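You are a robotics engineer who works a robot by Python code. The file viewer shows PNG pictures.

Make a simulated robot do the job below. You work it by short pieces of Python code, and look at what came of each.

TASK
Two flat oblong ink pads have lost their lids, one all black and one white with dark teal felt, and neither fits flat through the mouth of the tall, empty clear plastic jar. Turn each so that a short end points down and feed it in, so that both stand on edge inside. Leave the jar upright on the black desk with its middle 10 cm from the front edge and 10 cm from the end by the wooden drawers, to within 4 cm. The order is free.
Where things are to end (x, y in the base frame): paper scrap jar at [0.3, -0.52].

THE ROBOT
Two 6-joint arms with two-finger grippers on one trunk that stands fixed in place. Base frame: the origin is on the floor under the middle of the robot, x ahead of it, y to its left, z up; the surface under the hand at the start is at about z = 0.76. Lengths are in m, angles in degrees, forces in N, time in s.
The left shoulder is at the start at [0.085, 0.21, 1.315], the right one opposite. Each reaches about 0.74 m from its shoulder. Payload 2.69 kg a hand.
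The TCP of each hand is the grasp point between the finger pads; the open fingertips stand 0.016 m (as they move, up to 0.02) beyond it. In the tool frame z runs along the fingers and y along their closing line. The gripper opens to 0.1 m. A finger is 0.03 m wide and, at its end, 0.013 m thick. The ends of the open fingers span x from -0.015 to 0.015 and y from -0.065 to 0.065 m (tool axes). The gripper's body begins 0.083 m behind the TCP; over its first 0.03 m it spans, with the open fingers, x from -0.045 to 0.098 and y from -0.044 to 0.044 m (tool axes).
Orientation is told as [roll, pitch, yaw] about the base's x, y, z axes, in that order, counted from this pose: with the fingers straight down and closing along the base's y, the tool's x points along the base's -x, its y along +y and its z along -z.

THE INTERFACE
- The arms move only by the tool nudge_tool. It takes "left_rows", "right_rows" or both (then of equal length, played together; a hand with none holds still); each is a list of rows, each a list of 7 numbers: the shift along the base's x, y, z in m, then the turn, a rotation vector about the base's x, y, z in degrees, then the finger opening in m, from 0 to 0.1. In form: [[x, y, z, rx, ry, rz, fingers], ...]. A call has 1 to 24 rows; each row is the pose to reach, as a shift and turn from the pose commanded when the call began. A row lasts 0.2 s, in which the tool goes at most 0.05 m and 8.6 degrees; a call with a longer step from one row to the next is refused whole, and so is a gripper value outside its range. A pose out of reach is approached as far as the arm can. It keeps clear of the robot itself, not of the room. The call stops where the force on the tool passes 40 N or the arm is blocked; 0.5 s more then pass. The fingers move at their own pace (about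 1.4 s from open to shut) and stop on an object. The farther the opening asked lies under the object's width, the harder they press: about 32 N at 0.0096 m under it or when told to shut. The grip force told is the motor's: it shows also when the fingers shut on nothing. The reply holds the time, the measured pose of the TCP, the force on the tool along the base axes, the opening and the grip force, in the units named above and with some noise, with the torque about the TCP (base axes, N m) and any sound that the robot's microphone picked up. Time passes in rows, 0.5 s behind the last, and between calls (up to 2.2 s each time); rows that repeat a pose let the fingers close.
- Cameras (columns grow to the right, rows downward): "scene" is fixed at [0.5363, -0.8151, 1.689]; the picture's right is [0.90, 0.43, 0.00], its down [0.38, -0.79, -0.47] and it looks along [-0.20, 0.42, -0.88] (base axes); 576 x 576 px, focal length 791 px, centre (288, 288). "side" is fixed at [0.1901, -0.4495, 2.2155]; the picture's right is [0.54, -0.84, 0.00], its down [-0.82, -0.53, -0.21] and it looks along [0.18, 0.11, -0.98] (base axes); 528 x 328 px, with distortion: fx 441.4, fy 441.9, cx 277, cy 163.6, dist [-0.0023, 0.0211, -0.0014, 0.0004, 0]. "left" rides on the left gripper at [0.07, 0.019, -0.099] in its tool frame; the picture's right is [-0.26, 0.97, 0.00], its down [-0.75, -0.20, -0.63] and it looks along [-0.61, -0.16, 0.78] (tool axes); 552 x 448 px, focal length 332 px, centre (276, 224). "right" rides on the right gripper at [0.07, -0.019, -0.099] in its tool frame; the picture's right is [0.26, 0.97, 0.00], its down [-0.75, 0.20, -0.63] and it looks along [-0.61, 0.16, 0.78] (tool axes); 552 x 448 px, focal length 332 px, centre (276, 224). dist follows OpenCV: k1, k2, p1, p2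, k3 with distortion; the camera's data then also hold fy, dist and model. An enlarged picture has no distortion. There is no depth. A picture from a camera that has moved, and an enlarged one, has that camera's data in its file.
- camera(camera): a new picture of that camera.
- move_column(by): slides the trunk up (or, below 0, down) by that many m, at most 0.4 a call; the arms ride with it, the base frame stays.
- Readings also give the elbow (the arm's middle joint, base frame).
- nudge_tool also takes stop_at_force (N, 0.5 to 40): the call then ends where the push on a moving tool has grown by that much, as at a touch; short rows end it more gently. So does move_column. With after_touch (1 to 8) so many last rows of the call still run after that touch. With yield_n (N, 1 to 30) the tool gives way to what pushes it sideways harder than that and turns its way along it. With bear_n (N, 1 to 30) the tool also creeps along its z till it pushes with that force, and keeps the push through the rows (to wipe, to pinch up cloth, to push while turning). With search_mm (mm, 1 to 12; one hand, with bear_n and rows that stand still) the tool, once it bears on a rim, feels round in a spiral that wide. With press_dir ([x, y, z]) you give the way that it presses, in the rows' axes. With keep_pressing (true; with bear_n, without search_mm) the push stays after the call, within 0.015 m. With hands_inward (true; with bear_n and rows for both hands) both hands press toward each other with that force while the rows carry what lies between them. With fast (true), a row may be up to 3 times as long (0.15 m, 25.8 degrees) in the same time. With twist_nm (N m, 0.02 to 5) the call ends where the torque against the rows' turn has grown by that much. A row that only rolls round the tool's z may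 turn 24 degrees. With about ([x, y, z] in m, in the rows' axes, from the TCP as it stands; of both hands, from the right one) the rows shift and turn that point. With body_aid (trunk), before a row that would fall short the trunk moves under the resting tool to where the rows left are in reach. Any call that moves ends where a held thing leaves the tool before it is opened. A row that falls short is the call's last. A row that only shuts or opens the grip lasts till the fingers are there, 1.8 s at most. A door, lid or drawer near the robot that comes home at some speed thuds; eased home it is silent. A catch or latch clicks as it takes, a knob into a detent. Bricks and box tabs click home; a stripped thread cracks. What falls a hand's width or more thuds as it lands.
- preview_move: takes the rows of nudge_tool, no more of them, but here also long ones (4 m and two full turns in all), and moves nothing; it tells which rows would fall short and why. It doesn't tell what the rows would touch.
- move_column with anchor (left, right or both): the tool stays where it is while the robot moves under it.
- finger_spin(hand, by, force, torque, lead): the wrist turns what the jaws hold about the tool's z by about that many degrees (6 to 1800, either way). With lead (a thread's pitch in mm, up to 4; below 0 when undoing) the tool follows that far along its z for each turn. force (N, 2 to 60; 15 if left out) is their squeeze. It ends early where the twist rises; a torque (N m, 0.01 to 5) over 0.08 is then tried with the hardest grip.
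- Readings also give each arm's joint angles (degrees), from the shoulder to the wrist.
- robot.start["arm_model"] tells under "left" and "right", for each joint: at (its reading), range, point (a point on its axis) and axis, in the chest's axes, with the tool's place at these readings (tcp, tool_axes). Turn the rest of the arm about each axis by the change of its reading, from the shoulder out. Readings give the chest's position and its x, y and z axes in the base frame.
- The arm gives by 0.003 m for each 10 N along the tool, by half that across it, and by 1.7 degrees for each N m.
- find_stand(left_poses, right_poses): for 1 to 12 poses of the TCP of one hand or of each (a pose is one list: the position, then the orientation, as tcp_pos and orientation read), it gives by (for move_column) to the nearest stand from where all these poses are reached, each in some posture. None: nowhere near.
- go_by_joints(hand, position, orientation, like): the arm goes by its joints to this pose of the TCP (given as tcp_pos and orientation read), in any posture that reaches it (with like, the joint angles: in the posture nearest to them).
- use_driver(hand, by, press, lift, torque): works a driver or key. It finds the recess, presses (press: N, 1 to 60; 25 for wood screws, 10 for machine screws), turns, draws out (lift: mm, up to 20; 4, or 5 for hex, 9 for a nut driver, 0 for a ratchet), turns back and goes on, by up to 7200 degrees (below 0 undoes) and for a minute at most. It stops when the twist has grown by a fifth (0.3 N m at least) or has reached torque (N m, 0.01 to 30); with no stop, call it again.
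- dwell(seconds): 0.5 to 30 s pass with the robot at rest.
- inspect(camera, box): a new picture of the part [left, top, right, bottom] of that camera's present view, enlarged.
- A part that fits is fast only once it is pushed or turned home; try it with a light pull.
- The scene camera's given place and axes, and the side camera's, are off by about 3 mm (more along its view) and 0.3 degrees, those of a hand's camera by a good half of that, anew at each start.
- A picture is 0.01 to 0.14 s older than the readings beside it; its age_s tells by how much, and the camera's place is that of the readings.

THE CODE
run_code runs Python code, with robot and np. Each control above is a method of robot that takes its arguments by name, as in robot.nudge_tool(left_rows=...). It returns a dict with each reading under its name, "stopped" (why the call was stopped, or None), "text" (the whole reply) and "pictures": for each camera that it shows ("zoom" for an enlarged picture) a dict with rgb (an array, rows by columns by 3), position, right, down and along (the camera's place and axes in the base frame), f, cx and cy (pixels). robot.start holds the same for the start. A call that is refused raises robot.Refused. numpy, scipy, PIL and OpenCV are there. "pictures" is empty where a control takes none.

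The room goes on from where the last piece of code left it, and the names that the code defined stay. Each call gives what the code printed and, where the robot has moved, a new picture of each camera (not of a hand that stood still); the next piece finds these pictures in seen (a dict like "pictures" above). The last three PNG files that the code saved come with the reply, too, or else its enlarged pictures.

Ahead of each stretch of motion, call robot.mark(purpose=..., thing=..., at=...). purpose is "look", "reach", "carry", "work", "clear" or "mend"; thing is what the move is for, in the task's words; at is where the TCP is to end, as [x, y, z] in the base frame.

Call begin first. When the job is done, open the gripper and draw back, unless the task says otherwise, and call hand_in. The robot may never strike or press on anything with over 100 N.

Request:
begin()

```text
The code runs in /workdir/runs/start0.
clock: 0.0
left_tcp_pos: [0.5612, 0.2128, 0.9842]
left_orientation: [0.1, 0.0, -0.1]
left_wrist_force: [0.1, 0.1, -0.8]
left_wrist_torque: [-0.01, -0.01, -0.04]
left_gripper_width: 0.1
left_gripper_force: 0.0
left_joint angles: [50.9, 5.5, 0.0, 58.1, 10.0, -106.6, 12.0]
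left_elbow: [0.3212, 0.1987, 1.1485]
right_tcp_pos: [0.3537, -0.418, 1.0703]
right_orientation: [-0.1, 0.0, -0.1]
right_wrist_force: [-0.5, 1.3, 0.1]
right_wrist_torque: [0.02, 0.01, 0.01]
right_gripper_width: 0.1
right_gripper_force: 0.1
right_joint angles: [6.6, 70.4, 0.0, 124.5, 77.3, -106.2, 35.8]
right_elbow: [0.1198, -0.4806, 1.2141]
trunk travel left (down, up): [-0.866, 0.074]
chest position: [0.0003, 0.0005, 1.3082]
chest axes: [[1.0, 0.0, -0.0002], [0.0, 1.0, 0.0001], [0.0002, -0.0001, 1.0]]
at 0 s; pictures: scene, right, left, side
```

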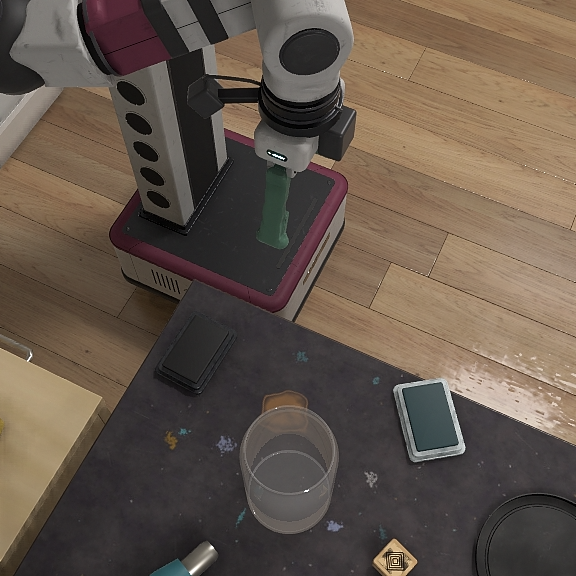

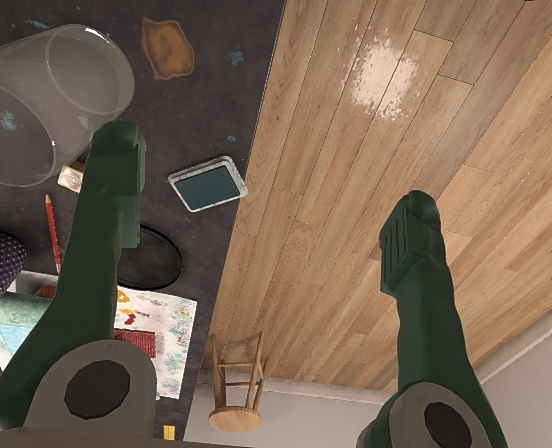

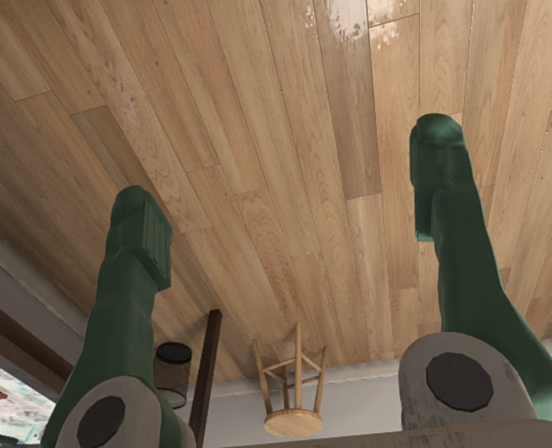

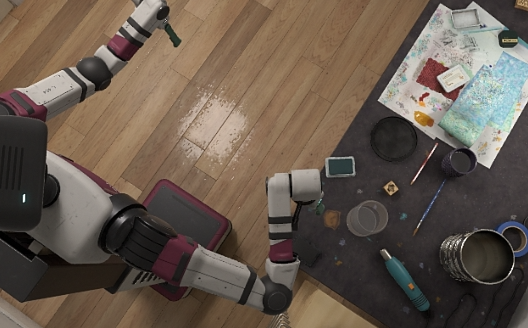

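```python
from PIL import Image
import json
S=robot.start
print(S.keys())
print(json.dumps(S['arm_model'],default=lambda o:np.array(o).tolist()))
for k,p in S['pictures'].items():
    print(k,{a:(b if a!='rgb' else b.shape) for a,b in p.items()})
Z={}
def zoom(cam,box,name):
    r=robot.inspect(camera=cam,box=box)
    p=r['pictures']['zoom']; Z[name]=p
    Image.fromarray(p['rgb']).save(name+'.png')
    print(name,{a:(b if a!='rgb' else b.shape) for a,b in p.items()})
    return p
zoom('scene',[140,295,260,415],'s_black')
zoom('scene',[370,360,490,480],'s_white')
zoom('scene',[210,385,370,545],'s_jar')
```

```text
dict_keys(['stopped', 'text', 'clock', 'left_tcp_pos', 'left_orientation', 'left_wrist_force', 'left_wrist_torque', 'left_gripper_width', 'left_gripper_force', 'left_joint angles', 'left_elbow', 'right_tcp_pos', 'right_orientation', 'right_wrist_force', 'right_wrist_torque', 'right_gripper_width', 'right_gripper_force', 'right_joint angles', 'right_elbow', 'trunk travel left (down, up)', 'chest position', 'chest axes', 'pictures', 'arm_model'])
{"left": {"at": [50.92, 5.47, 0.0, 58.09, 10.0, -106.65, 12.03], "range": [[-66.0, 170.0], [-23.0, 147.0], [0.0, 0.0], [2.0, 144.0], [-164.0, 164.0], [-115.0, 115.0], [-172.0, 172.0]], "point": [[0.0698, 0.1482, 0.0001], [0.0845, 0.2103, 0.0067], [0.1501, 0.2093, -0.0493], [0.3206, 0.2007, -0.1597], [0.3997, 0.1886, -0.1641], [0.5616, 0.2121, -0.1182], [0.5616, 0.2122, -0.1732]], "axis": [[0.0, -0.9554, -0.2954], [0.6303, -0.2293, 0.7417], [0.0, 0.0, 0.0], [-0.1576, -0.9733, -0.167], [-0.9368, 0.2008, -0.2864], [-0.2094, -0.9778, -0.0006], [0.0, -0.0006, 1.0]], "slides": [false, false, false, false, false, false, false], "tcp": [0.5616, 0.2123, -0.3232], "tool_axes": [[-1.0, 0.001, 0.0], [0.001, 1.0, 0.0006], [0.0, 0.0006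, -1.0]]}, "right": {"at": [6.6, 70.39, 0.0, 124.46, 77.29, -106.17, 35.75], "range": [[-66.0, 170.0], [-23.0, 147.0], [0.0, 0.0], [2.0, 144.0], [-164.0, 164.0], [-115.0, 115.0], [-172.0, 172.0]], "point": [[0.0698, -0.1478, 0.0001], [0.072, -0.212, 0.0002], [0.0779, -0.2932, -0.0284], [0.1191, -0.4817, -0.0922], [0.1949, -0.4604, -0.077], [0.353, -0.4169, -0.0325], [0.353, -0.4169, -0.0875]], "axis": [[0.0, -0.9553, 0.2956], [-0.9934, -0.034, -0.1099], [0.0, 0.0, 0.0], [-0.0922, -0.3371, 0.9369], [0.7801, 0.5603, 0.2784], [0.5834, -0.8122, 0.0], [-0.0001, -0.0001, -1.0]], "slides": [false, false, false, false, false, false, false], "tcp": [0.3529, -0.4169, -0.2375], "tool_axes": [[-1.0, 0.0011, 0.0001], [0.0011, 1.0, -0.0001], [-0.0001, -0.0001, -1.0]]}}
scene {'position': array([ 0.5363, -0.8151,  1.689 ]), 'right': array([0.9006, 0.4347, 0.    ]), 'down': array([ 0.3837, -0.7948, -0.4702]), 'along': array([-0.2044,  0.4235, -0.8825]), 'f': 791.3, 'cx': 288.0, 'cy': 288.0, 'age_s': 0.038, 'rgb': (576, 576, 3)}
right {'position': array([ 0.2837, -0.4342,  1.169 ]), 'right': array([-2.565e-01,  9.666e-01,  6.000e-04]), 'down': array([0.751 , 0.1989, 0.6297]), 'along': array([ 0.6085,  0.162 , -0.7768]), 'f': 331.8, 'cx': 276.0, 'cy': 224.0, 'age_s': 0.051, 'rgb': (448, 552, 3)}
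left {'position': array([0.492 , 0.2312, 1.0845]), 'right': array([2.584e-01, 9.660e-01, 4.000e-04]), 'down': array([ 0.7508, -0.2012,  0.6292]), 'along': array([ 0.6079, -0.1623, -0.7773]), 'f': 331.8, 'cx': 276.0, 'cy': 224.0, 'age_s': 0.021, 'rgb': (448, 552, 3)}
side {'position': array([ 0.1901, -0.4495,  2.2155]), 'right': array([ 0.544 , -0.8391,  0.    ]), 'down': array([-0.8202, -0.5318, -0.211 ]), 'along': array([ 0.177 ,  0.1148, -0.9775]), 'f': 441.4, 'cx': 277.0, 'cy': 163.6, 'fy': 441.9, 'dist': array([-0.0023,  0.0211, -0.0014,  0.0004,  0.    ]), 'model': 'radial', 'age_s': 0.023, 'rgb': (328, 528, 3)}
s_black {'position': array([ 0.5363, -0.8151,  1.689 ]), 'right': array([0.9006, 0.4347, 0.    ]), 'down': array([ 0.3837, -0.7948, -0.4702]), 'along': array([-0.2044,  0.4235, -0.8825]), 'f': 3798.1, 'cx': 710.4, 'cy': -33.6, 'age_s': 0.038, 'rgb': (576, 576, 3)}
s_white {'position': array([ 0.5363, -0.8151,  1.689 ]), 'right': array([0.9006, 0.4347, 0.    ]), 'down': array([ 0.3837, -0.7948, -0.4702]), 'along': array([-0.2044,  0.4235, -0.8825]), 'f': 3798.1, 'cx': -393.6, 'cy': -345.6, 'age_s': 0.038, 'rgb': (576, 576, 3)}
s_jar {'position': array([ 0.5363, -0.8151,  1.689 ]), 'right': array([0.9006, 0.4347, 0.    ]), 'down': array([ 0.3837, -0.7948, -0.4702]), 'along': array([-0.2044,  0.4235, -0.8825]), 'f': 2848.6, 'cx': 280.8, 'cy': -349.2, 'age_s': 0.038, 'rgb': (576, 576, 3)}
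at 0 s; pictures: s_black.png, s_white.png, s_jar.png
```

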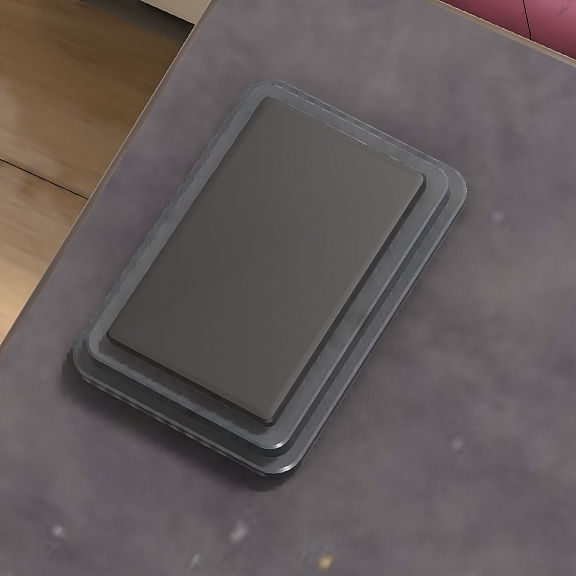

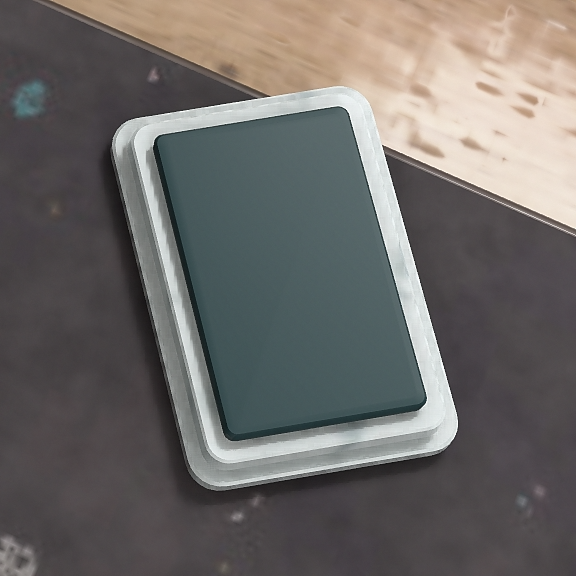

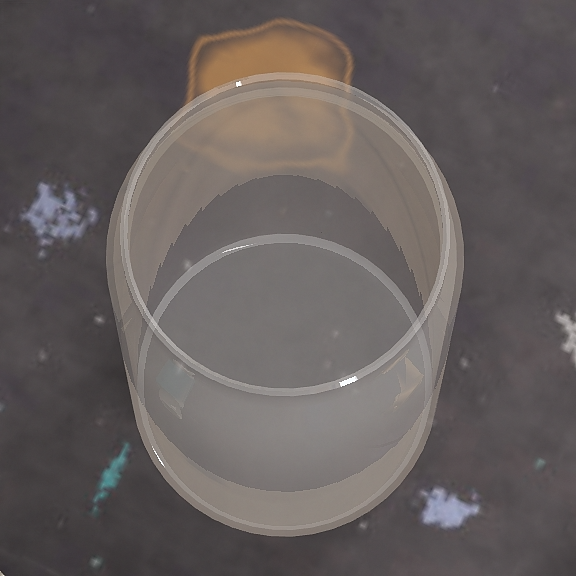

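```python
zoom('side',[310,140,410,250],'d_jar')
zoom('right',[150,130,270,240],'r_white')
zoom('right',[0,0,210,210],'r_jar')
```

```text
d_jar {'position': array([ 0.1901, -0.4495,  2.2155]), 'right': array([ 0.544 , -0.8391,  0.    ]), 'down': array([-0.8202, -0.5318, -0.211 ]), 'along': array([ 0.177 ,  0.1148, -0.9775]), 'f': 1318.1, 'cx': 16.1, 'cy': 70.2, 'age_s': 0.023, 'rgb': (328, 528, 3)}
r_white {'position': array([ 0.2837, -0.4342,  1.169 ]), 'right': array([-2.565e-01,  9.666e-01,  6.000e-04]), 'down': array([0.751 , 0.1989, 0.6297]), 'along': array([ 0.6085,  0.162 , -0.7768]), 'f': 1351.2, 'cx': 544.8, 'cy': 382.8, 'age_s': 0.051, 'rgb': (448, 552, 3)}
r_jar {'position': array([ 0.2837, -0.4342,  1.169 ]), 'right': array([-2.565e-01,  9.666e-01,  6.000e-04]), 'down': array([0.751 , 0.1989, 0.6297]), 'along': array([ 0.6085,  0.162 , -0.7768]), 'f': 707.8, 'cx': 588.8, 'cy': 477.9, 'age_s': 0.051, 'rgb': (448, 552, 3)}
at 0 s; pictures: d_jar.png, r_white.png, r_jar.png
```

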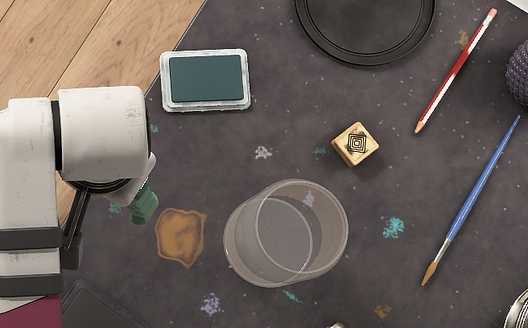

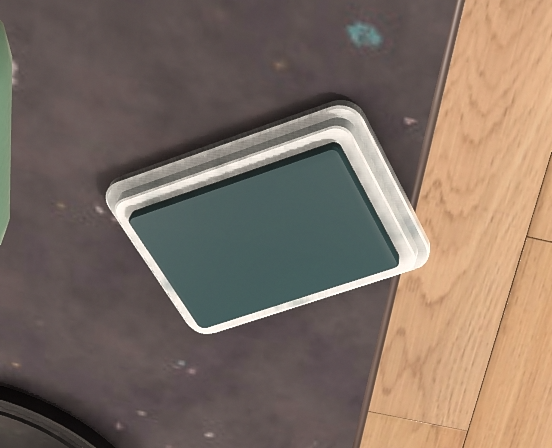

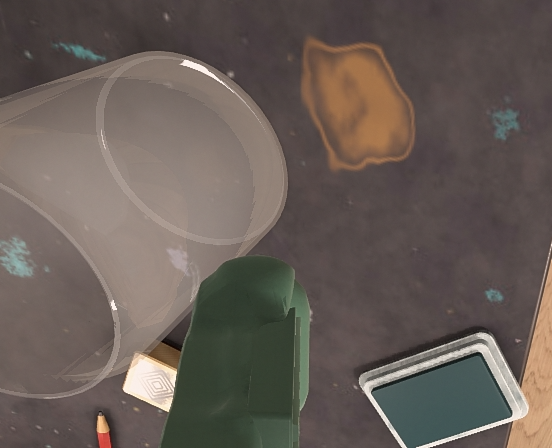

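```python
np.set_printoptions(precision=4,suppress=True,linewidth=150)
def ray(p,u,v):
    d=np.array(p['right'])*(u-p['cx'])/p['f']+np.array(p['down'])*(v-p['cy'])/p.get('fy',p['f'])+np.array(p['along'])
    return np.array(p['position']),d/np.linalg.norm(d)
def onz(p,u,v,z):
    o,d=ray(p,u,v); return o+d*(z-o[2])/d[2]
def tri(*obs):
    A=np.zeros((3,3));b=np.zeros(3);R=[]
    for p,u,v in obs:
        o,d=ray(p,u,v);M=np.eye(3)-np.outer(d,d);A+=M;b+=M@o;R.append((o,M))
    x=np.linalg.solve(A,b)
    return x,np.array([np.linalg.norm(M@(x-o)) for o,M in R])
def proj(p,X):
    X=np.atleast_2d(X)-np.array(p['position']); z=X@np.array(p['along'])
    return np.c_[p['cx']+p['f']*(X@np.array(p['right']))/z,p['cy']+p.get('fy',p['f'])*(X@np.array(p['down']))/z]
P=S['pictures']
print('felt corners')
for a,b,c in [((156,135),(338,148),(170,101)),((347,106),(400,264),(170,56)),((427,402),(201,328),(241,55)),((228,436),(130,220),(243,99))]:
    print(tri((Z['s_white'],*a),(Z['r_white'],*b),(Z['d_jar'],*c)), tri((Z['s_white'],*a),(Z['r_white'],*b)))
print('spots')
print(tri((Z['s_white'],30,98),(Z['r_white'],364,34),(Z['d_jar'],153,129)))
print(tri((Z['s_white'],154,75),(Z['r_white'],410,121)))
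print(tri((Z['s_white'],54,209),(Z['r_white'],280,65)))
print(tri((P['scene'],302,356),(Z['r_jar'],505,123),(Z['d_jar'],114,207)))
print(tri((Z['s_jar'],448,508),(Z['r_jar'],179,261),(Z['d_jar'],309,199)))
```

```text
felt corners
(array([ 0.5122, -0.443 ,  0.7794]), array([0.0007, 0.001 , 0.0014])) (array([ 0.5114, -0.4429,  0.7793]), array([0.0004, 0.0004]))
(array([ 0.554 , -0.415 ,  0.7784]), array([0.0019, 0.0023, 0.0036])) (array([ 0.5522, -0.4142,  0.7779]), array([0.0009, 0.0009]))
(array([ 0.5987, -0.4799,  0.7791]), array([0.0019, 0.0021, 0.0036])) (array([ 0.5973, -0.4785,  0.7784]), array([0.0006, 0.0006]))
(array([ 0.5578, -0.5081,  0.779 ]), array([0.0013, 0.0015, 0.0026])) (array([ 0.5568, -0.507 ,  0.7784]), array([0.0002, 0.0002]))
spots
(array([ 0.4781, -0.4426,  0.7654]), array([0.0009, 0.0014, 0.0018]))
(array([ 0.5043, -0.4216,  0.764 ]), array([0.0006, 0.0006]))
(array([ 0.4951, -0.4665,  0.7639]), array([0.0003, 0.0003]))
(array([ 0.381 , -0.4532,  0.7678]), array([0.0004, 0.0009, 0.0008]))
(array([ 0.5047, -0.6269,  0.7645]), array([0.0016, 0.0016, 0.0029]))
at 0 s; pictures: none, as the robot has not moved
```

```python
from scipy.optimize import least_squares
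zd=0.764
print('desk edge')
for u,v in [(194,281),(300,325),(575,441),(160,340),(100,440),(20,570)]:
    print(onz(P['scene'],u,v,zd))
for u,v in [(213,0),(0,352),(433,0),(575,60)]: print(onz(Z['s_black'],u,v,zd))
for u,v in [(50,0),(575,234)]: print(onz(Z['s_white'],u,v,zd))
for u,v in [(465,0),(360,447)]: print(onz(Z['r_white'],u,v,zd))
print('black felt')
bf=[onz(Z['s_black'],u,v,0.779) for u,v in [(267,94),(428,172),(271,421),(104,337)]]
for i in range(4): print(bf[i],np.linalg.norm(bf[i]-bf[i-1]),np.degrees(np.arctan2(*(bf[i]-bf[i-1])[[1,0]])))
print('black base')
bb=[onz(Z['s_black'],u,v,0.769) for u,v in [(259,73),(475,179),(286,481),(62,368)]]
for i in range(4): print(bb[i],np.linalg.norm(bb[i]-bb[i-1]),np.degrees(np.arctan2(*(bb[i]-bb[i-1])[[1,0]])))
print('white base')
wb=[onz(Z['s_white'],u,v,0.769) for u,v in [(108,126),(362,84),(463,443),(195,491)]]
for i in range(4): print(wb[i],np.linalg.norm(wb[i]-wb[i-1]),np.degrees(np.arctan2(*(wb[i]-wb[i-1])[[1,0]])))
# jar rim outer
rim_s=[(286,72),(120,230),(450,235),(285,396),(160,338),(410,340),(160,128),(400,117)]
rim_r=[(0,183),(60,216),(100,266),(120,330),(100,382),(45,398)]
rim_d=[(301,178),(349,228),(300,274),(254,226)]
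def res(x):
    r=[]
    for p,pts in [(Z['s_jar'],rim_s),(Z['r_jar'],rim_r),(Z['d_jar'],rim_d)]:
        for u,v in pts:
            r.append(np.linalg.norm(onz(p,u,v,x[2])[:2]-x[:2])-x[3])
    return np.array(r)
o=least_squares(res,[0.45,-0.6,0.9,0.045]);print(o.x,o.fun)
bot_s=[(286,234),(138,385),(434,385),(286,536)]
bot_r=[(96,120),(222,245),(160,53),(285,190)]
def res(x):
    r=[]
    for p,pts in [(Z['s_jar'],bot_s),(Z['r_jar'],bot_r)]:
        for u,v in pts:
            r.append(np.linalg.norm(onz(p,u,v,x[2])[:2]-x[:2])-x[3])
    return np.array(r)
o=least_squares(res,[0.45,-0.6,0.77,0.045]);print(o.x,o.fun)
zoom('side',[230,200,400,328],'d_corner')
zoom('scene',[0,250,326,576],'s_corner')
zoom('side',[280,80,528,328],'d_desk')
```

```text
desk edge
[ 0.2048 -0.4161  0.764 ]
[ 0.3596 -0.4133  0.764 ]
[ 0.723  -0.4089  0.764 ]
[ 0.2073 -0.5103  0.764 ]
[ 0.2086 -0.6558  0.764 ]
[ 0.208  -0.8212  0.764 ]
[ 0.2036 -0.44    0.764 ]
[ 0.2043 -0.5551  0.764 ]
[ 0.258  -0.4137  0.764 ]
[ 0.3014 -0.4133  0.764 ]
[ 0.472  -0.4133  0.764 ]
[ 0.6176 -0.4147  0.764 ]
[ 0.4579 -0.4136  0.764 ]
[ 0.652  -0.4129  0.764 ]
black felt
[ 0.2358 -0.4645  0.779 ] 0.07959471509132642 87.058503386559
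[ 0.2851 -0.4662  0.779 ] 0.049382386713134115 -1.8790585653857415
[ 0.2817 -0.5455  0.779 ] 0.07946011370992048 -92.49240406485573
[ 0.2317 -0.544   0.779 ] 0.05000779148532988 178.26469777581647
black base
[ 0.2275 -0.4561  0.769 ] 0.09734790931473197 87.2974306151642
[ 0.2946 -0.4587  0.769 ] 0.06719799821001812 -2.2283698085141666
[ 0.2903 -0.5553  0.769 ] 0.09665997160042626 -92.58561991607353
[ 0.2229 -0.5533  0.769 ] 0.06740448018568812 178.35517058320985
white base
[ 0.4993 -0.4414  0.769 ] 0.09653888507422742 124.9799807070003
[ 0.5542 -0.4021  0.769 ] 0.06747004722056281 35.62736005360737
[ 0.6099 -0.4805  0.769 ] 0.0961754171971934 -54.600006002859836
[ 0.5547 -0.5205  0.769 ] 0.06818009696862389 -144.07173709829559
[ 0.4405 -0.6131  0.9344  0.0453] [ 0.0004 -0.0002 -0.001  -0.0014 -0.0012 -0.0014  0.0003  0.     -0.0007  0.0023  0.0011 -0.0005 -0.0004 -0.0011  0.0026  0.0038 -0.0001 -0.0024]
[ 0.44   -0.6121  0.7651  0.0481] [ 0.0006 -0.0005 -0.0001  0.0005 -0.0002 -0.0001  0.0002 -0.0004]
d_corner {'position': array([ 0.1901, -0.4495,  2.2155]), 'right': array([ 0.544 , -0.8391,  0.    ]), 'down': array([-0.8202, -0.5318, -0.211 ]), 'along': array([ 0.177 ,  0.1148, -0.9775]), 'f': 1131.6, 'cx': 166.6, 'cy': -93.3, 'age_s': 0.023, 'rgb': (328, 528, 3)}
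s_corner {'position': array([ 0.5363, -0.8151,  1.689 ]), 'right': array([0.9006, 0.4347, 0.    ]), 'down': array([ 0.3837, -0.7948, -0.4702]), 'along': array([-0.2044,  0.4235, -0.8825]), 'f': 1398.1, 'cx': 508.9, 'cy': 67.1, 'age_s': 0.038, 'rgb': (576, 576, 3)}
d_desk {'position': array([ 0.1901, -0.4495,  2.2155]), 'right': array([ 0.544 , -0.8391,  0.    ]), 'down': array([-0.8202, -0.5318, -0.211 ]), 'along': array([ 0.177 ,  0.1148, -0.9775]), 'f': 584.7, 'cx': 159.8, 'cy': 110.4, 'age_s': 0.023, 'rgb': (328, 528, 3)}
at 0 s; pictures: d_corner.png, s_corner.png, d_desk.png
```

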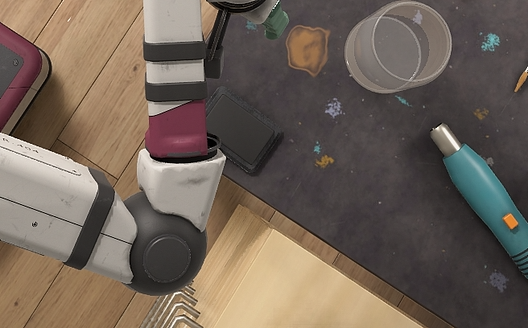

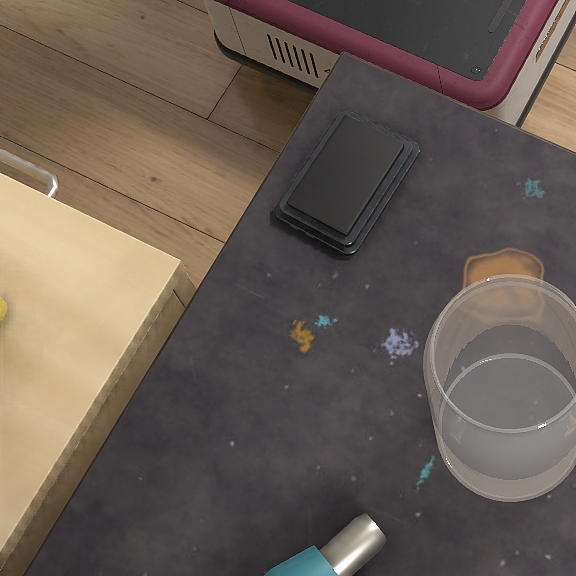

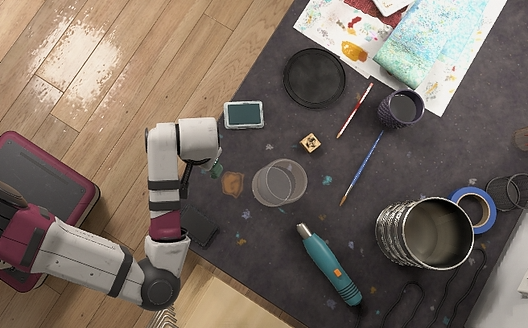

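```python
zoom('scene',[180,70,380,270],'s_grip')
zoom('side',[120,0,200,60],'d_lgrip')
zoom('side',[340,192,396,246],'d_jar2')
from scipy.spatial.transform import Rotation as Rot, Slerp
AM=S['arm_model']['right']
q0=np.array(AM['at']);PT=np.array(AM['point']);AX=np.array(AM['axis']);RG=np.array(AM['range'])
T0=np.array(AM['tcp']);RT0=np.array(AM['tool_axes']).T
RD=np.diag([-1.,1,-1])
def fk(q,full=False):
    R=np.eye(3);t=np.zeros(3);pts=[]
    for i in range(7):
        pts.append(R@PT[i]+t)
        if i==2: continue
        Ri=Rot.from_rotvec(AX[i]/np.linalg.norm(AX[i])*np.radians(q[i]-q0[i])).as_matrix()
        t=t+R@(PT[i]-Ri@PT[i]);R=R@Ri
    return (R@T0+t,R@RT0,np.array(pts)) if full else (R@T0+t,R@RT0)
def ori(o): return Rot.from_euler('xyz',o,degrees=True).as_matrix()@RD
def eul(R): return Rot.from_matrix(R@RD).as_euler('xyz',degrees=True)
IDX=[0,1,3,4,5,6]
def ik(p,R,cz,qi):
    pc=np.array(p)-[0.0003,0.0005,cz]
    def f(x):
        q=np.zeros(7);q[IDX]=x;a,b=fk(q)
        return np.r_[(a-pc),0.2*Rot.from_matrix(b@R.T).as_rotvec()]
    o=least_squares(f,np.clip(np.array(qi)[IDX],RG[IDX,0]+.01,RG[IDX,1]-.01),bounds=(RG[IDX,0],RG[IDX,1]),x_scale=50,xtol=1e-10,ftol=1e-12,gtol=1e-12)
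    q=np.zeros(7);q[IDX]=o.x
    return q,np.linalg.norm(o.fun)
for cz in [1.308,1.25,1.2,1.15]:
    print('cz',cz)
    for n,p,o in [('blk',[0.259,-0.506,0.785],[0,0,87]),('blk-',[0.259,-0.506,0.785],[0,0,-93]),('blkE',[0.25,-0.43,0.785],[0,0,90]),('blkE-',[0.25,-0.43,0.785],[0,0,-90]),
              ('jar',[0.44,-0.612,0.94],[0,-20,-45]),('jarT',[0.3,-0.52,0.94],[0,-20,-45]),
              ('wht',[0.5545,-0.461,0.785],[0,-25,-55]),('whtE',[0.45,-0.43,0.785],[0,-25,-90]),
              ('pinW',[0.45,-0.39,0.772],[-90,0,0]),('pinW35',[0.5,-0.39,0.772],[-90,0,35]),('pinB',[0.25,-0.39,0.772],[-90,0,0]),('pinB2',[0.25,-0.39,0.772],[90,0,180]),
              ('over',[0.3,-0.52,1.04],[0,0,0]),('in',[0.3,-0.52,0.86],[0,0,0]),('over2',[0.3,-0.52,1.04],[0,0,180])]:
        q,e=ik(p,ori(o),cz,q0);print(' ',n,q.round(0),round(e,4),(fk(q,1)[2][3]+[0,0,cz]).round(2))
```

```text
s_grip {'position': array([ 0.5363, -0.8151,  1.689 ]), 'right': array([0.9006, 0.4347, 0.    ]), 'down': array([ 0.3837, -0.7948, -0.4702]), 'along': array([-0.2044,  0.4235, -0.8825]), 'f': 2278.9, 'cx': 311.0, 'cy': 627.8, 'age_s': 0.038, 'rgb': (576, 576, 3)}
d_lgrip {'position': array([ 0.1901, -0.4495,  2.2155]), 'right': array([ 0.544 , -0.8391,  0.    ]), 'down': array([-0.8202, -0.5318, -0.211 ]), 'along': array([ 0.177 ,  0.1148, -0.9775]), 'f': 2420.1, 'cx': 904.9, 'cy': 894.5, 'age_s': 0.023, 'rgb': (328, 528, 3)}
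d_jar2 {'position': array([ 0.1901, -0.4495,  2.2155]), 'right': array([ 0.544 , -0.8391,  0.    ]), 'down': array([-0.8202, -0.5318, -0.211 ]), 'along': array([ 0.177 ,  0.1148, -0.9775]), 'f': 2681.9, 'cx': -289.1, 'cy': -172.5, 'age_s': 0.023, 'rgb': (328, 528, 3)}
cz 1.308
  blk [ -8.  38.   0.  76.  40. -72. -98.] 0.0 [ 0.06 -0.39  1.08]
  blk- [ -8.  38.   0.  76.  40. -72.  82.] 0.0 [ 0.06 -0.39  1.08]
  blkE [-13.  29.   0.  92.  29. -79. -93.] 0.0 [ 0.03 -0.35  1.06]
  blkE- [-13.  29.   0.  92.  29. -79.  87.] 0.0 [ 0.03 -0.35  1.06]
  jar [ 20.  49.   0.  60.  37. -72.  30.] 0.0 [ 0.19 -0.42  1.15]
  jarT [-22.  58.   0. 115.  36. -73.  63.] 0.0 [ 0.01 -0.45  1.16]
  wht [ 41.  18.   0.  11.  -5. -33.  60.] 0.0388 [ 0.29 -0.27  1.12]
  whtE [ 31.  14.   0.  30. -12. -61.  98.] 0.0 [ 0.25 -0.26  1.08]
  pinW [ 29.   1.   0.   2. -83. -74.  61.] 0.0901 [ 0.24 -0.2   1.07]
  pinW35 [  25.    8.    0.    2. -117.  -58.   72.] 0.0674 [ 0.22 -0.24  1.06]
  pinB [ 12.  -2.   0.   2. -87. -87.  77.] 0.0275 [ 0.16 -0.2   1.03]
  pinB2 [-15.  -5.   0.  81. -69. -73. 172.] 0.1599 [ 0.02 -0.19  1.02]
  over [-22.  96.   0. 111.  89. -67.  16.] 0.0 [ 0.07 -0.5   1.34]
  in [ -5.  48.   0.  86.  48. -83.  -5.] 0.0 [ 0.08 -0.43  1.11]
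  over2 [-56. 137.   0. 104. 136. -27. 172.] 0.0016 [ 0.19 -0.43  1.45]
cz 1.25
  blk [-13.  47.   0.  93.  47. -79. -89.] 0.0 [ 0.03 -0.42  1.05]
  blk- [-13.  47.   0.  92.  47. -79.  91.] 0.0 [ 0.03 -0.42  1.05]
  blkE [-17.  36.   0. 108.  35. -88. -85.] 0.0 [ 0.01 -0.38  1.02]
  blkE- [-17.  36.   0. 108.  35. -88.  95.] 0.0 [ 0.01 -0.38  1.02]
  jar [ 19.  56.   0.  71.  42. -80.  35.] 0.0 [ 0.17 -0.44  1.11]
  jarT [-32.  81.   0. 123.  46. -63.  79.] 0.0 [ 0.02 -0.49  1.21]
  wht [ 46.  20.   0.  12.  -1. -43.  56.] 0.0089 [ 0.31 -0.28  1.09]
  whtE [ 24.  15.   0.  57.  -9. -81.  92.] 0.0 [ 0.22 -0.28  1.01]
  pinW [ 32.   0.   0.   2. -82. -81.  58.] 0.0569 [ 0.25 -0.2   1.02]
  pinW35 [  27.    7.    0.    2. -115.  -64.   69.] 0.0306 [ 0.23 -0.23  1.01]
  pinB [  3.  -3.   0.  26. -90. -93.  61.] 0.0 [ 0.11 -0.2   0.96]
  pinB2 [-16.  -7.   0.  88. -75. -77. 172.] 0.1318 [ 0.02 -0.18  0.97]
  over [-27. 116.   0. 107. 111. -60.   8.] 0.014 [ 0.11 -0.47  1.36]
  in [ -9.  58.   0.  98.  58. -86.   4.] 0.0 [ 0.06 -0.46  1.1 ]
  over2 [-41. 131.   0. 100. 133. -48. 172.] 0.0193 [ 0.15 -0.44  1.4 ]
cz 1.2
  blk [-18.  57.   0. 103.  55. -81. -81.] 0.0 [ 0.02 -0.45  1.04]
  blk- [-18.  57.   0. 103.  55. -80.  99.] 0.0 [ 0.02 -0.45  1.04]
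  blkE [-20.  45.   0. 119.  43. -91. -76.] 0.0 [ 0.   -0.41  1.  ]
  blkE- [-20.  45.   0. 118.  43. -91. 104.] 0.0 [ 0.   -0.41  1.  ]
  jar [ 19.  62.   0.  77.  47. -86.  38.] 0.0 [ 0.17 -0.46  1.09]
  jarT [-39. 102.   0. 125.  53. -52.  93.] 0.0203 [ 0.06 -0.5   1.25]
  wht [ 39.  23.   0.  39.   1. -64.  54.] 0.0 [ 0.28 -0.3   1.02]
  whtE [ 23.  17.   0.  71.  -8. -94.  89.] 0.0 [ 0.21 -0.29  0.96]
  pinW [ 35.   1.   0.   2. -81. -87.  55.] 0.0296 [ 0.26 -0.19  0.98]
  pinW35 [  29.    7.    0.    2. -113.  -69.   66.] 0.0004 [ 0.24 -0.23  0.96]
  pinB [ -8.  -4.   0.  54. -95. -91.  43.] 0.0 [ 0.06 -0.19  0.91]
  pinB2 [-16.  -8.   0.  93. -80. -80. 172.] 0.1072 [ 0.02 -0.17  0.92]
  over [-18. 117.   0. 102. 116. -73.   6.] 0.0249 [ 0.1  -0.47  1.32]
  in [-12.  70.   0. 105.  68. -84.  11.] 0.0 [ 0.06 -0.48  1.1 ]
  over2 [-30. 128.   0.  95. 132. -63. 172.] 0.0294 [ 0.14 -0.45  1.35]
cz 1.15
  blk [-23.  70.   0. 112.  65. -76. -73.] 0.0 [ 0.02 -0.48  1.06]
  blk- [-23.  70.   0. 112.  65. -76. 107.] 0.0 [ 0.02 -0.48  1.06]
  blkE [-23.  60.   0. 128.  54. -88. -65.] 0.0 [ 0.   -0.46  1.01]
  blkE- [-23.  60.   0. 128.  54. -88. 115.] 0.0 [ 0.   -0.46  1.01]
  jar [ 22.  68.   0.  80.  52. -92.  40.] 0.0 [ 0.17 -0.47  1.06]
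  jarT [-26. 105.   0. 125.  67. -66.  87.] 0.0455 [ 0.08 -0.49  1.21]
  wht [ 37.  25.   0.  55.   4. -78.  53.] 0.0 [ 0.27 -0.31  0.96]
  whtE [  24.   20.    0.   81.   -6. -104.   88.] 0.0 [ 0.22 -0.3   0.91]
  pinW [ 39.   1.   0.   2. -80. -92.  51.] 0.0036 [ 0.28 -0.19  0.94]
  pinW35 [  14.    6.    0.   43. -105.  -60.   39.] 0.0 [ 0.17 -0.24  0.88]
  pinB [-13.  -6.   0.  72. -97. -88.  30.] 0.0 [ 0.03 -0.18  0.87]
  pinB2 [-16.  -9.   0.  98. -85. -82. 172.] 0.0824 [ 0.02 -0.16  0.87]
  over [ -7. 117.   0.  98. 118. -85.   5.] 0.0292 [ 0.1  -0.47  1.28]
  in [-18.  86.   0. 110.  81. -75.  15.] 0.0 [ 0.06 -0.5   1.13]
  over2 [-20. 127.   0.  91. 131. -76. 172.] 0.0339 [ 0.12 -0.45  1.31]
at 0 s; pictures: s_grip.png, d_lgrip.png, d_jar2.png
```

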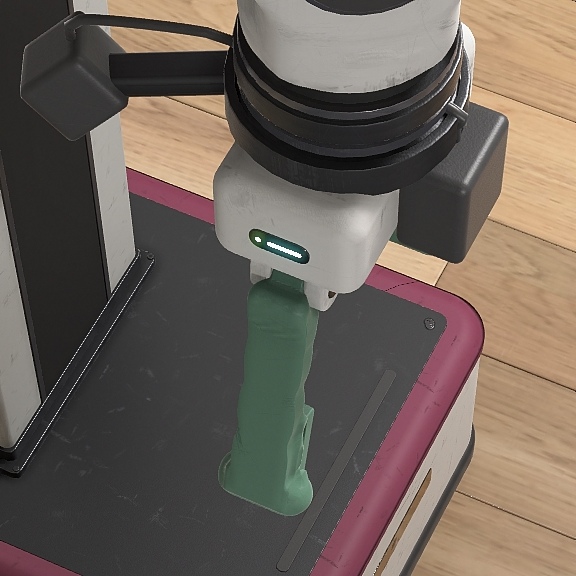

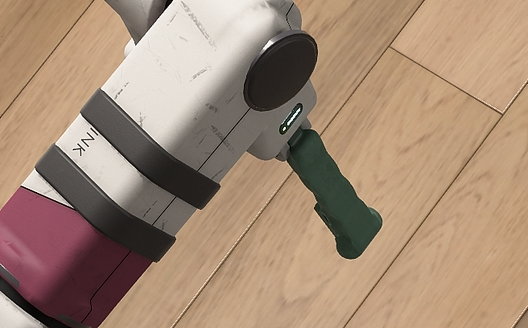

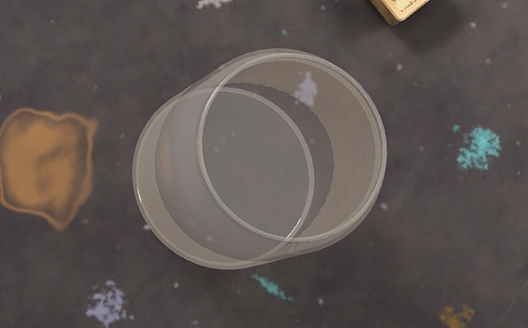

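```python
import cv2
def toolcam(p,side,r=S):
    R=ori(r[side+'_orientation']);t=np.array(r[side+'_tcp_pos'])
    q=dict(p);q['position']=R.T@(np.array(p['position'])-t)
    for k in('right','down','along'):q[k]=R.T@np.array(p[k])
    return q
TR=toolcam(P['right'],'right');TL=toolcam(P['left'],'left')
def rect(tc,x0,sc=5000):
    ys=np.arange(-0.08,0.08,1/sc);zs=np.arange(0.04,-0.11,-1/sc)
    Y,Zz=np.meshgrid(ys,zs)
    uv=proj(tc,np.c_[np.full(Y.size,x0),Y.ravel(),Zz.ravel()]).reshape(*Y.shape,2).astype(np.float32)
    im=cv2.remap(tc['rgb'],uv[...,0],uv[...,1],cv2.INTER_CUBIC)
    im=(255*(im/255.)**0.6).astype(np.uint8)
    for y in np.arange(-0.08,0.08,0.01):
        c=int(round((y+0.08)*sc));cv2.line(im,(c,0),(c,im.shape[0]),(255,255,0),1);cv2.putText(im,str(int(round(y*1000))),(c+2,12),0,0.4,(0,0,255))
    for z in np.arange(0.04,-0.11,-0.01):
        c=int(round((0.04-z)*sc));cv2.line(im,(0,c),(im.shape[1],c),(255,255,0),1);cv2.putText(im,str(int(round(z*1000))),(2,c-2),0,0.4,(0,0,255))
    return im
Image.fromarray(rect(TR,0.012)).save('fr.png');Image.fromarray(rect(TL,0.012)).save('fl.png')
```

```text
at 0 s; pictures: fr.png, fl.png
```

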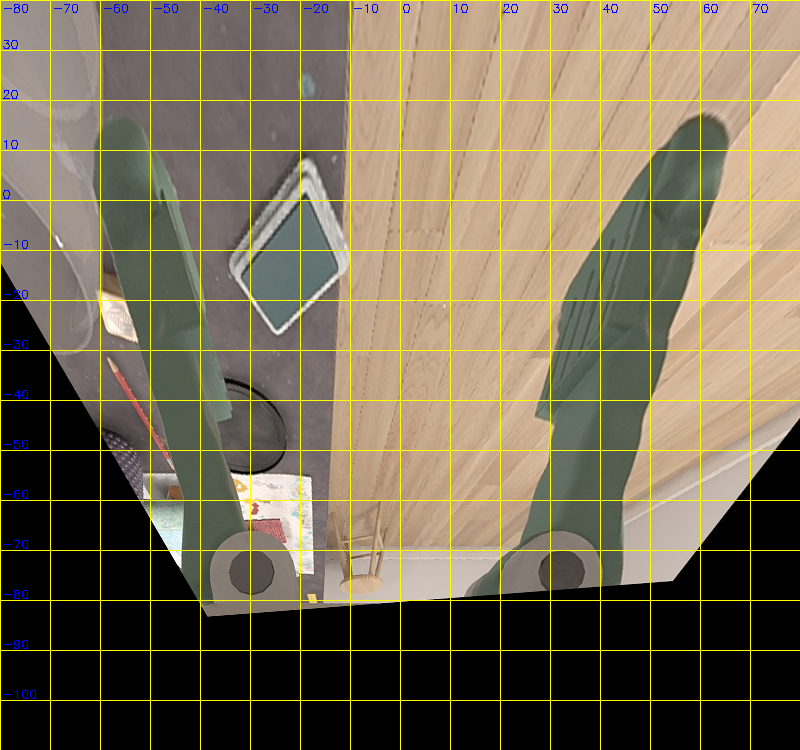

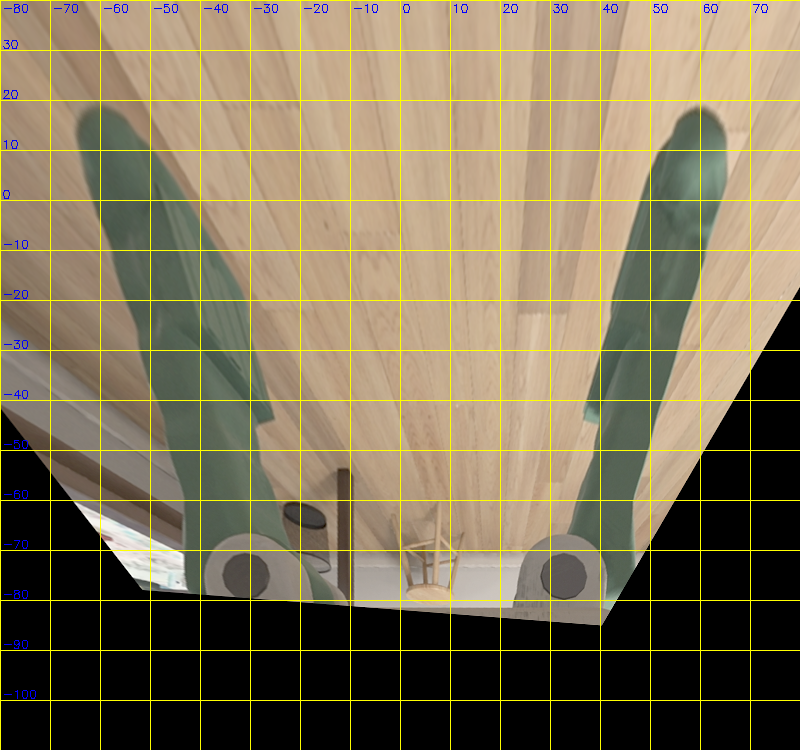

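```python
print('drawers',tri((Z['d_corner'],271,228),(Z['s_corner'],180,260)))
print('heat tool tip',tri((Z['d_corner'],438,130),(Z['s_corner'],372,527)))
print('stamp',tri((Z['d_jar'],358,143),(P['scene'],395,560)))
last=S
def cur(r=None):
    r=r or last
    return np.array(r['right_tcp_pos']),ori(r['right_orientation'])
G=[0.1]
from scipy.interpolate import PchipInterpolator
def path(wps,n=None,vmax=0.04,wmax=8.0,start=None,g0=None,ramp=0.25):
    """smooth rows through waypoints (pos,R,grip)"""
    p0,R0=start or cur(); g0=G[0] if g0 is None else g0
    Ps=[p0]+[np.array(w[0],float) for w in wps];Rs=[R0]+[w[1] for w in wps];Gs=[g0]+[w[2] for w in wps]
    d=[max(np.linalg.norm(Ps[i+1]-Ps[i])/vmax,np.degrees(Rot.from_matrix(Rs[i+1]@Rs[i].T).magnitude())/wmax,1e-3) for i in range(len(wps))]
    s=np.r_[0,np.cumsum(d)]
    pf=PchipInterpolator(s,np.array(Ps));sl=Slerp(s,Rot.from_matrix(np.array(Rs)))
    N=n or max(2,int(np.ceil(s[-1]+1.5)))
    while True:
        k=np.arange(N)+.5; m=min(max(N*ramp,1),2.5)
        v=np.minimum(1,np.minimum(k,N-k)/m); t=np.minimum(np.cumsum(v)/v.sum()*s[-1],s[-1])
        pp=pf(t);rr=sl(t);gg=np.interp(t,s,Gs)
        dp=np.linalg.norm(np.diff(np.vstack([p0,pp]),axis=0),axis=1)
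        ra=Rot.concatenate([Rot.from_matrix([R0]),rr]);dr=np.degrees((ra[1:]*ra[:-1].inv()).magnitude())
        if dp.max()<0.049 and dr.max()<8.5:break
        N+=1
    rows=np.c_[pp-p0,(rr*Rot.from_matrix(R0).inv()).as_rotvec(degrees=True),gg]
    return rows,pp,rr.as_matrix()
def show(r):
    print('t',r['clock'],'stop',r['stopped'],'pos',r['right_tcp_pos'],'ori',r['right_orientation'],'F',r['right_wrist_force'],'T',r['right_wrist_torque'],'w',r['right_gripper_width'],'gf',r['right_gripper_force'],'q',r['right_joint angles'],'cz',r['chest position'][2])
    for l in r['text'].splitlines():
        if not l.startswith(('left_','right_','clock','chest','trunk')):print('  >',l)
def nudge(rows,**k):
    global last
    last=robot.nudge_tool(right_rows=np.round(rows,5).tolist(),**k);G[0]=float(rows[-1][6]);show(last);return last
def go(wps,n=None,vmax=0.04,wmax=8.0,tail=(),**k):
    rows,_,_=path(wps,n,vmax,wmax)
    for g in tail: rows=np.vstack([rows,np.r_[rows[-1][:6],g]])
    return nudge(rows,**k)
def check(wps,cz=None,q=None,**k):
    rows,pp,rr=path(wps,**k);q=last['right_joint angles'] if q is None else q;cz=cz or last['chest position'][2]
    for p,R,row in zip(pp,rr,rows):
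        q,e=ik(p,R,cz,q);print(p.round(3),eul(R).round(0),round(row[6],3),q.round(0),round(e,4))
    return rows,q
for cz in [1.38,1.34,1.308,1.2,1.16,1.12]:
    print('cz',cz)
    for n,p,o in [('blkE',[0.39,-0.43,0.785],[0,0,-75]),
              ('jar',[0.44,-0.612,0.94],[0,-15,-45]),('jar10',[0.44,-0.612,0.94],[0,-10,-45]),('jarT',[0.3,-0.52,0.94],[0,-15,-45]),
              ('wht',[0.549,-0.453,0.785],[0,-12,-55]),('whtE',[0.5,-0.43,0.785],[0,-12,-70]),
              ('pinW',[0.49,-0.385,0.772],[-90,0,20]),('pinWpre',[0.475,-0.345,0.772],[-90,0,20]),('pinB',[0.38,-0.385,0.772],[-90,0,15]),('pinBpre',[0.37,-0.345,0.772],[-90,0,15]),
              ('over',[0.3,-0.52,1.045],[0,0,15]),('in',[0.3,-0.52,0.875],[0,0,15])]:
        q,e=ik(p,ori(o),cz,q0)
        if e<1e-3:print(' ',n,q.round(0),round(e,4),(fk(q,1)[2][3]+[0,0,cz]).round(2))
print(robot.find_stand(right_poses=[[0.549,-0.453,0.785,0,-12,-55],[0.5,-0.43,0.785,0,-12,-70],[0.49,-0.385,0.772,-90,0,20],[0.475,-0.345,0.772,-90,0,20]])['text'])
print(robot.find_stand(right_poses=[[0.38,-0.385,0.772,-90,0,15],[0.37,-0.345,0.772,-90,0,15]])['text'])
print(robot.find_stand(right_poses=[[0.3,-0.52,1.045,0,0,15],[0.3,-0.52,0.875,0,0,15]])['text'])
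print(robot.find_stand(right_poses=[[0.44,-0.612,0.94,0,-15,-45],[0.3,-0.52,0.94,0,-15,-45]])['text'])
```

```text
drawers (array([ 0.182 , -0.6085,  0.7648]), array([0.0002, 0.0002]))
heat tool tip (array([ 0.393 , -0.7139,  0.8021]), array([0.0014, 0.0014]))
stamp (array([ 0.5783, -0.6381,  0.8064]), array([0.0005, 0.0005]))
cz 1.38
  jarT [-14.  45.   0.  98.  33. -72.  49.] 0.0 [ 0.03 -0.41  1.18]
  over [-13.  72.   0. 106.  69. -83.  -4.] 0.0 [ 0.06 -0.49  1.29]
  in [  1.  40.   0.  70.  42. -75. -28.] 0.0 [ 0.1  -0.4   1.16]
cz 1.34
  blkE [ 20.  23.   0.  44.  25. -67.  62.] 0.0 [ 0.2  -0.32  1.1 ]
  jar [ 30.  46.   0.  38.  37. -67.  20.] 0.0 [ 0.23 -0.4   1.19]
  jarT [-17.  53.   0. 107.  38. -75.  55.] 0.0 [ 0.02 -0.44  1.17]
  over [-17.  84.   0. 110.  80. -76.   0.] 0.0 [ 0.06 -0.5   1.31]
  in [ -3.  45.   0.  82.  46. -81. -22.] 0.0 [ 0.08 -0.42  1.14]
cz 1.308
  blkE [ 16.  25.   0.  60.  26. -77.  67.] 0.0 [ 0.18 -0.33  1.07]
  jar [ 26.  49.   0.  51.  39. -75.  25.] 0.0 [ 0.21 -0.42  1.16]
  jar10 [ 36.  49.   0.  34.  38. -75.  16.] 0.0 [ 0.25 -0.41  1.18]
  jarT [-20.  61.   0. 112.  44. -75.  61.] 0.0 [ 0.02 -0.46  1.17]
  over [-24.  99.   0. 111.  91. -65.   1.] 0.0 [ 0.07 -0.5   1.35]
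  in [ -6.  50.   0.  89.  50. -84. -17.] 0.0 [ 0.07 -0.43  1.12]
cz 1.2
  blkE [  10.   34.    0.   90.   34. -100.   78.] 0.0 [ 0.15 -0.37  0.97]
  jar [ 25.  61.   0.  69.  48. -91.  33.] 0.0 [ 0.19 -0.45  1.09]
  jar10 [ 32.  59.   0.  60.  47. -94.  27.] 0.0 [ 0.22 -0.44  1.1 ]
  whtE [ 32.  24.   0.  58.  12. -87.  67.] 0.0 [ 0.25 -0.31  0.99]
  pinB [  9.  -1.   0.  36. -99. -82.  46.] 0.0 [ 0.14 -0.21  0.92]
  pinBpre [   7.   -6.    0.   37. -102.  -85.   46.] 0.0 [ 0.13 -0.18  0.92]
  in [-14.  74.   0. 107.  72. -82.  -2.] 0.0 [ 0.06 -0.49  1.12]
cz 1.16
  blkE [  11.   39.    0.   98.   40. -106.   83.] 0.0 [ 0.15 -0.39  0.95]
  jar [ 27.  65.   0.  72.  51. -95.  35.] 0.0 [ 0.19 -0.46  1.07]
  jar10 [  34.   63.    0.   62.   49. -100.   29.] 0.0 [ 0.22 -0.45  1.08]
  wht [ 45.  28.   0.  40.  16. -80.  47.] 0.0 [ 0.3  -0.31  1.01]
  whtE [ 31.  26.   0.  68.  14. -96.  68.] 0.0 [ 0.25 -0.32  0.96]
  pinW [ 28.   3.   0.  18. -97. -78.  46.] 0.0 [ 0.23 -0.21  0.92]
  pinWpre [ 24.  -2.   0.  25. -99. -81.  42.] 0.0 [ 0.21 -0.19  0.91]
  pinB [  3.  -2.   0.  54. -99. -79.  33.] 0.0 [ 0.11 -0.2   0.87]
  pinBpre [   2.   -7.    0.   55. -104.  -82.   33.] 0.0 [ 0.1  -0.18  0.88]
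  in [-19.  88.   0. 111.  83. -74.   1.] 0.0 [ 0.06 -0.5   1.15]
cz 1.12
  blkE [  11.   44.    0.  104.   48. -111.   89.] 0.0 [ 0.15 -0.41  0.92]
  jar [  31.   68.    0.   73.   54. -100.   35.] 0.0 [ 0.2  -0.47  1.05]
  jar10 [  38.   65.    0.   63.   50. -105.   29.] 0.0 [ 0.22 -0.46  1.06]
  wht [ 44.  30.   0.  51.  17. -90.  48.] 0.0 [ 0.3  -0.33  0.97]
  whtE [  32.   29.    0.   75.   16. -104.   69.] 0.0 [ 0.25 -0.33  0.93]
  pinW [ 21.   2.   0.  41. -95. -76.  30.] 0.0 [ 0.2  -0.21  0.86]
  pinWpre [ 18.  -3.   0.  45. -99. -79.  28.] 0.0 [ 0.19 -0.19  0.85]
  pinB [  0.  -3.   0.  68. -98. -77.  22.] 0.0 [ 0.1  -0.2   0.83]
  pinBpre [  -2.   -9.    0.   69. -104.  -79.   23.] 0.0 [ 0.09 -0.17  0.84]
by: -0.3
by: -0.2
by: 0.0
by: None
at 0 s; pictures: scene, side
```

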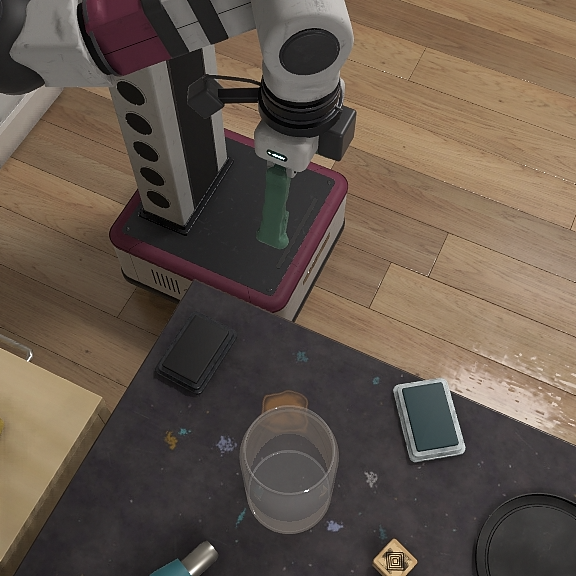

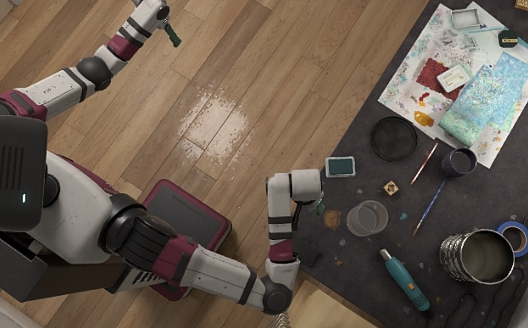

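```python
def prev(wps):
    p0,R0=cur()
    rows=[list(np.r_[np.array(p)-p0,Rot.from_matrix(R@R0.T).as_rotvec(degrees=True),g]) for p,R,g in wps]
    r=robot.preview_move(right_rows=rows);print(r['text']);return r
r=prev([([0.259,-0.506,0.85],ori([0,0,-92.5]),.09),([0.259,-0.506,0.785],ori([0,0,-92.5]),.09),([0.39,-0.43,0.785],ori([0,0,-75]),.09),([0.38,-0.44,0.95],ori([0,-10,-60]),.09),([0.43,-0.602,0.99],ori([0,-15,-45]),.09),([0.44,-0.612,0.94],ori([0,-15,-45]),.09),([0.3,-0.52,0.94],ori([0,-15,-45]),.09)])
print({k:v for k,v in r.items() if k!='pictures'})
for t in [15,20,25,30]:
    print(t,robot.find_stand(right_poses=[[0.44,-0.612,0.94,0,-t,-45]])['text'],robot.find_stand(right_poses=[[0.3,-0.52,0.94,0,-t,-45]])['text'])
for ps in [[0.549,-0.453,0.785,0,-12,-55],[0.549,-0.453,0.785,0,-20,-55],[0.5,-0.43,0.785,0,-12,-70],[0.49,-0.385,0.772,-90,0,20],[0.475,-0.345,0.772,-90,0,20],[0.39,-0.43,0.785,0,0,-75]]:
    print(ps,robot.find_stand(right_poses=[ps])['text'])
```

```text
every row is in reach
{'stopped': None, 'text': 'every row is in reach', 'every row is in reach': ''}
15 by: -0.1 by: 0.0
20 by: -0.2 by: 0.0
25 by: -0.2 by: 0.0
30 by: -0.2 by: 0.0
[0.549, -0.453, 0.785, 0, -12, -55] by: -0.3
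[0.549, -0.453, 0.785, 0, -20, -55] by: -0.3
[0.5, -0.43, 0.785, 0, -12, -70] by: -0.3
[0.49, -0.385, 0.772, -90, 0, 20] by: -0.3
[0.475, -0.345, 0.772, -90, 0, 20] by: -0.3
[0.39, -0.43, 0.785, 0, 0, -75] by: -0.2
at 0 s; pictures: scene, side
```

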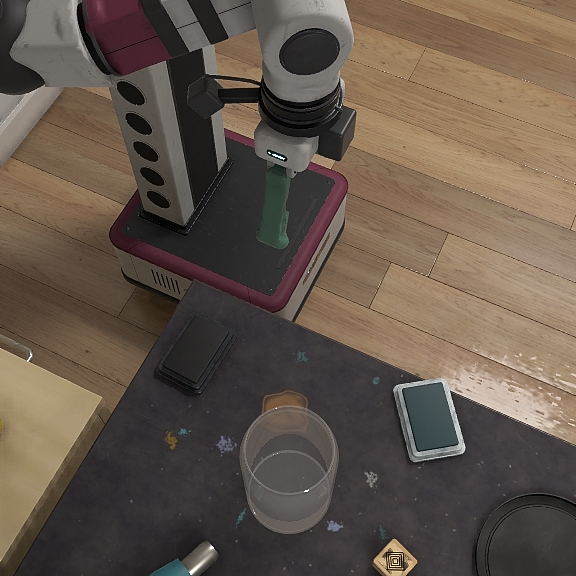

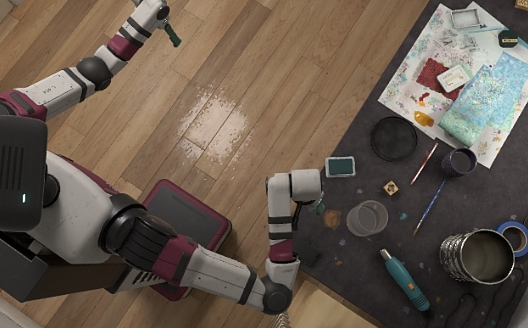

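```python
robot.mark(purpose='reach',thing='black ink pad',at=[0.2585,-0.506,0.784])
Rb=ori([0,0,-92.4])
r=go([([0.2585,-0.506,0.83],Rb,0.088)],vmax=0.04,wmax=7.5)
```

```text
t 3.2 stop None pos [0.2581, -0.506, 0.8297] ori [0.1, 0.2, -92.6] F [0.0, 0.0, 0.3] T [0.0, 0.0, 0.0] w 0.0887 gf 0.1 q [-12.5, 44.5, 0.0, 89.7, 45.1, -77.7, 88.6] cz 1.3082
  > right joints allow a turn about the tool's z of: [80.0, -260.0]
at 3 s; pictures: scene, right, side
```

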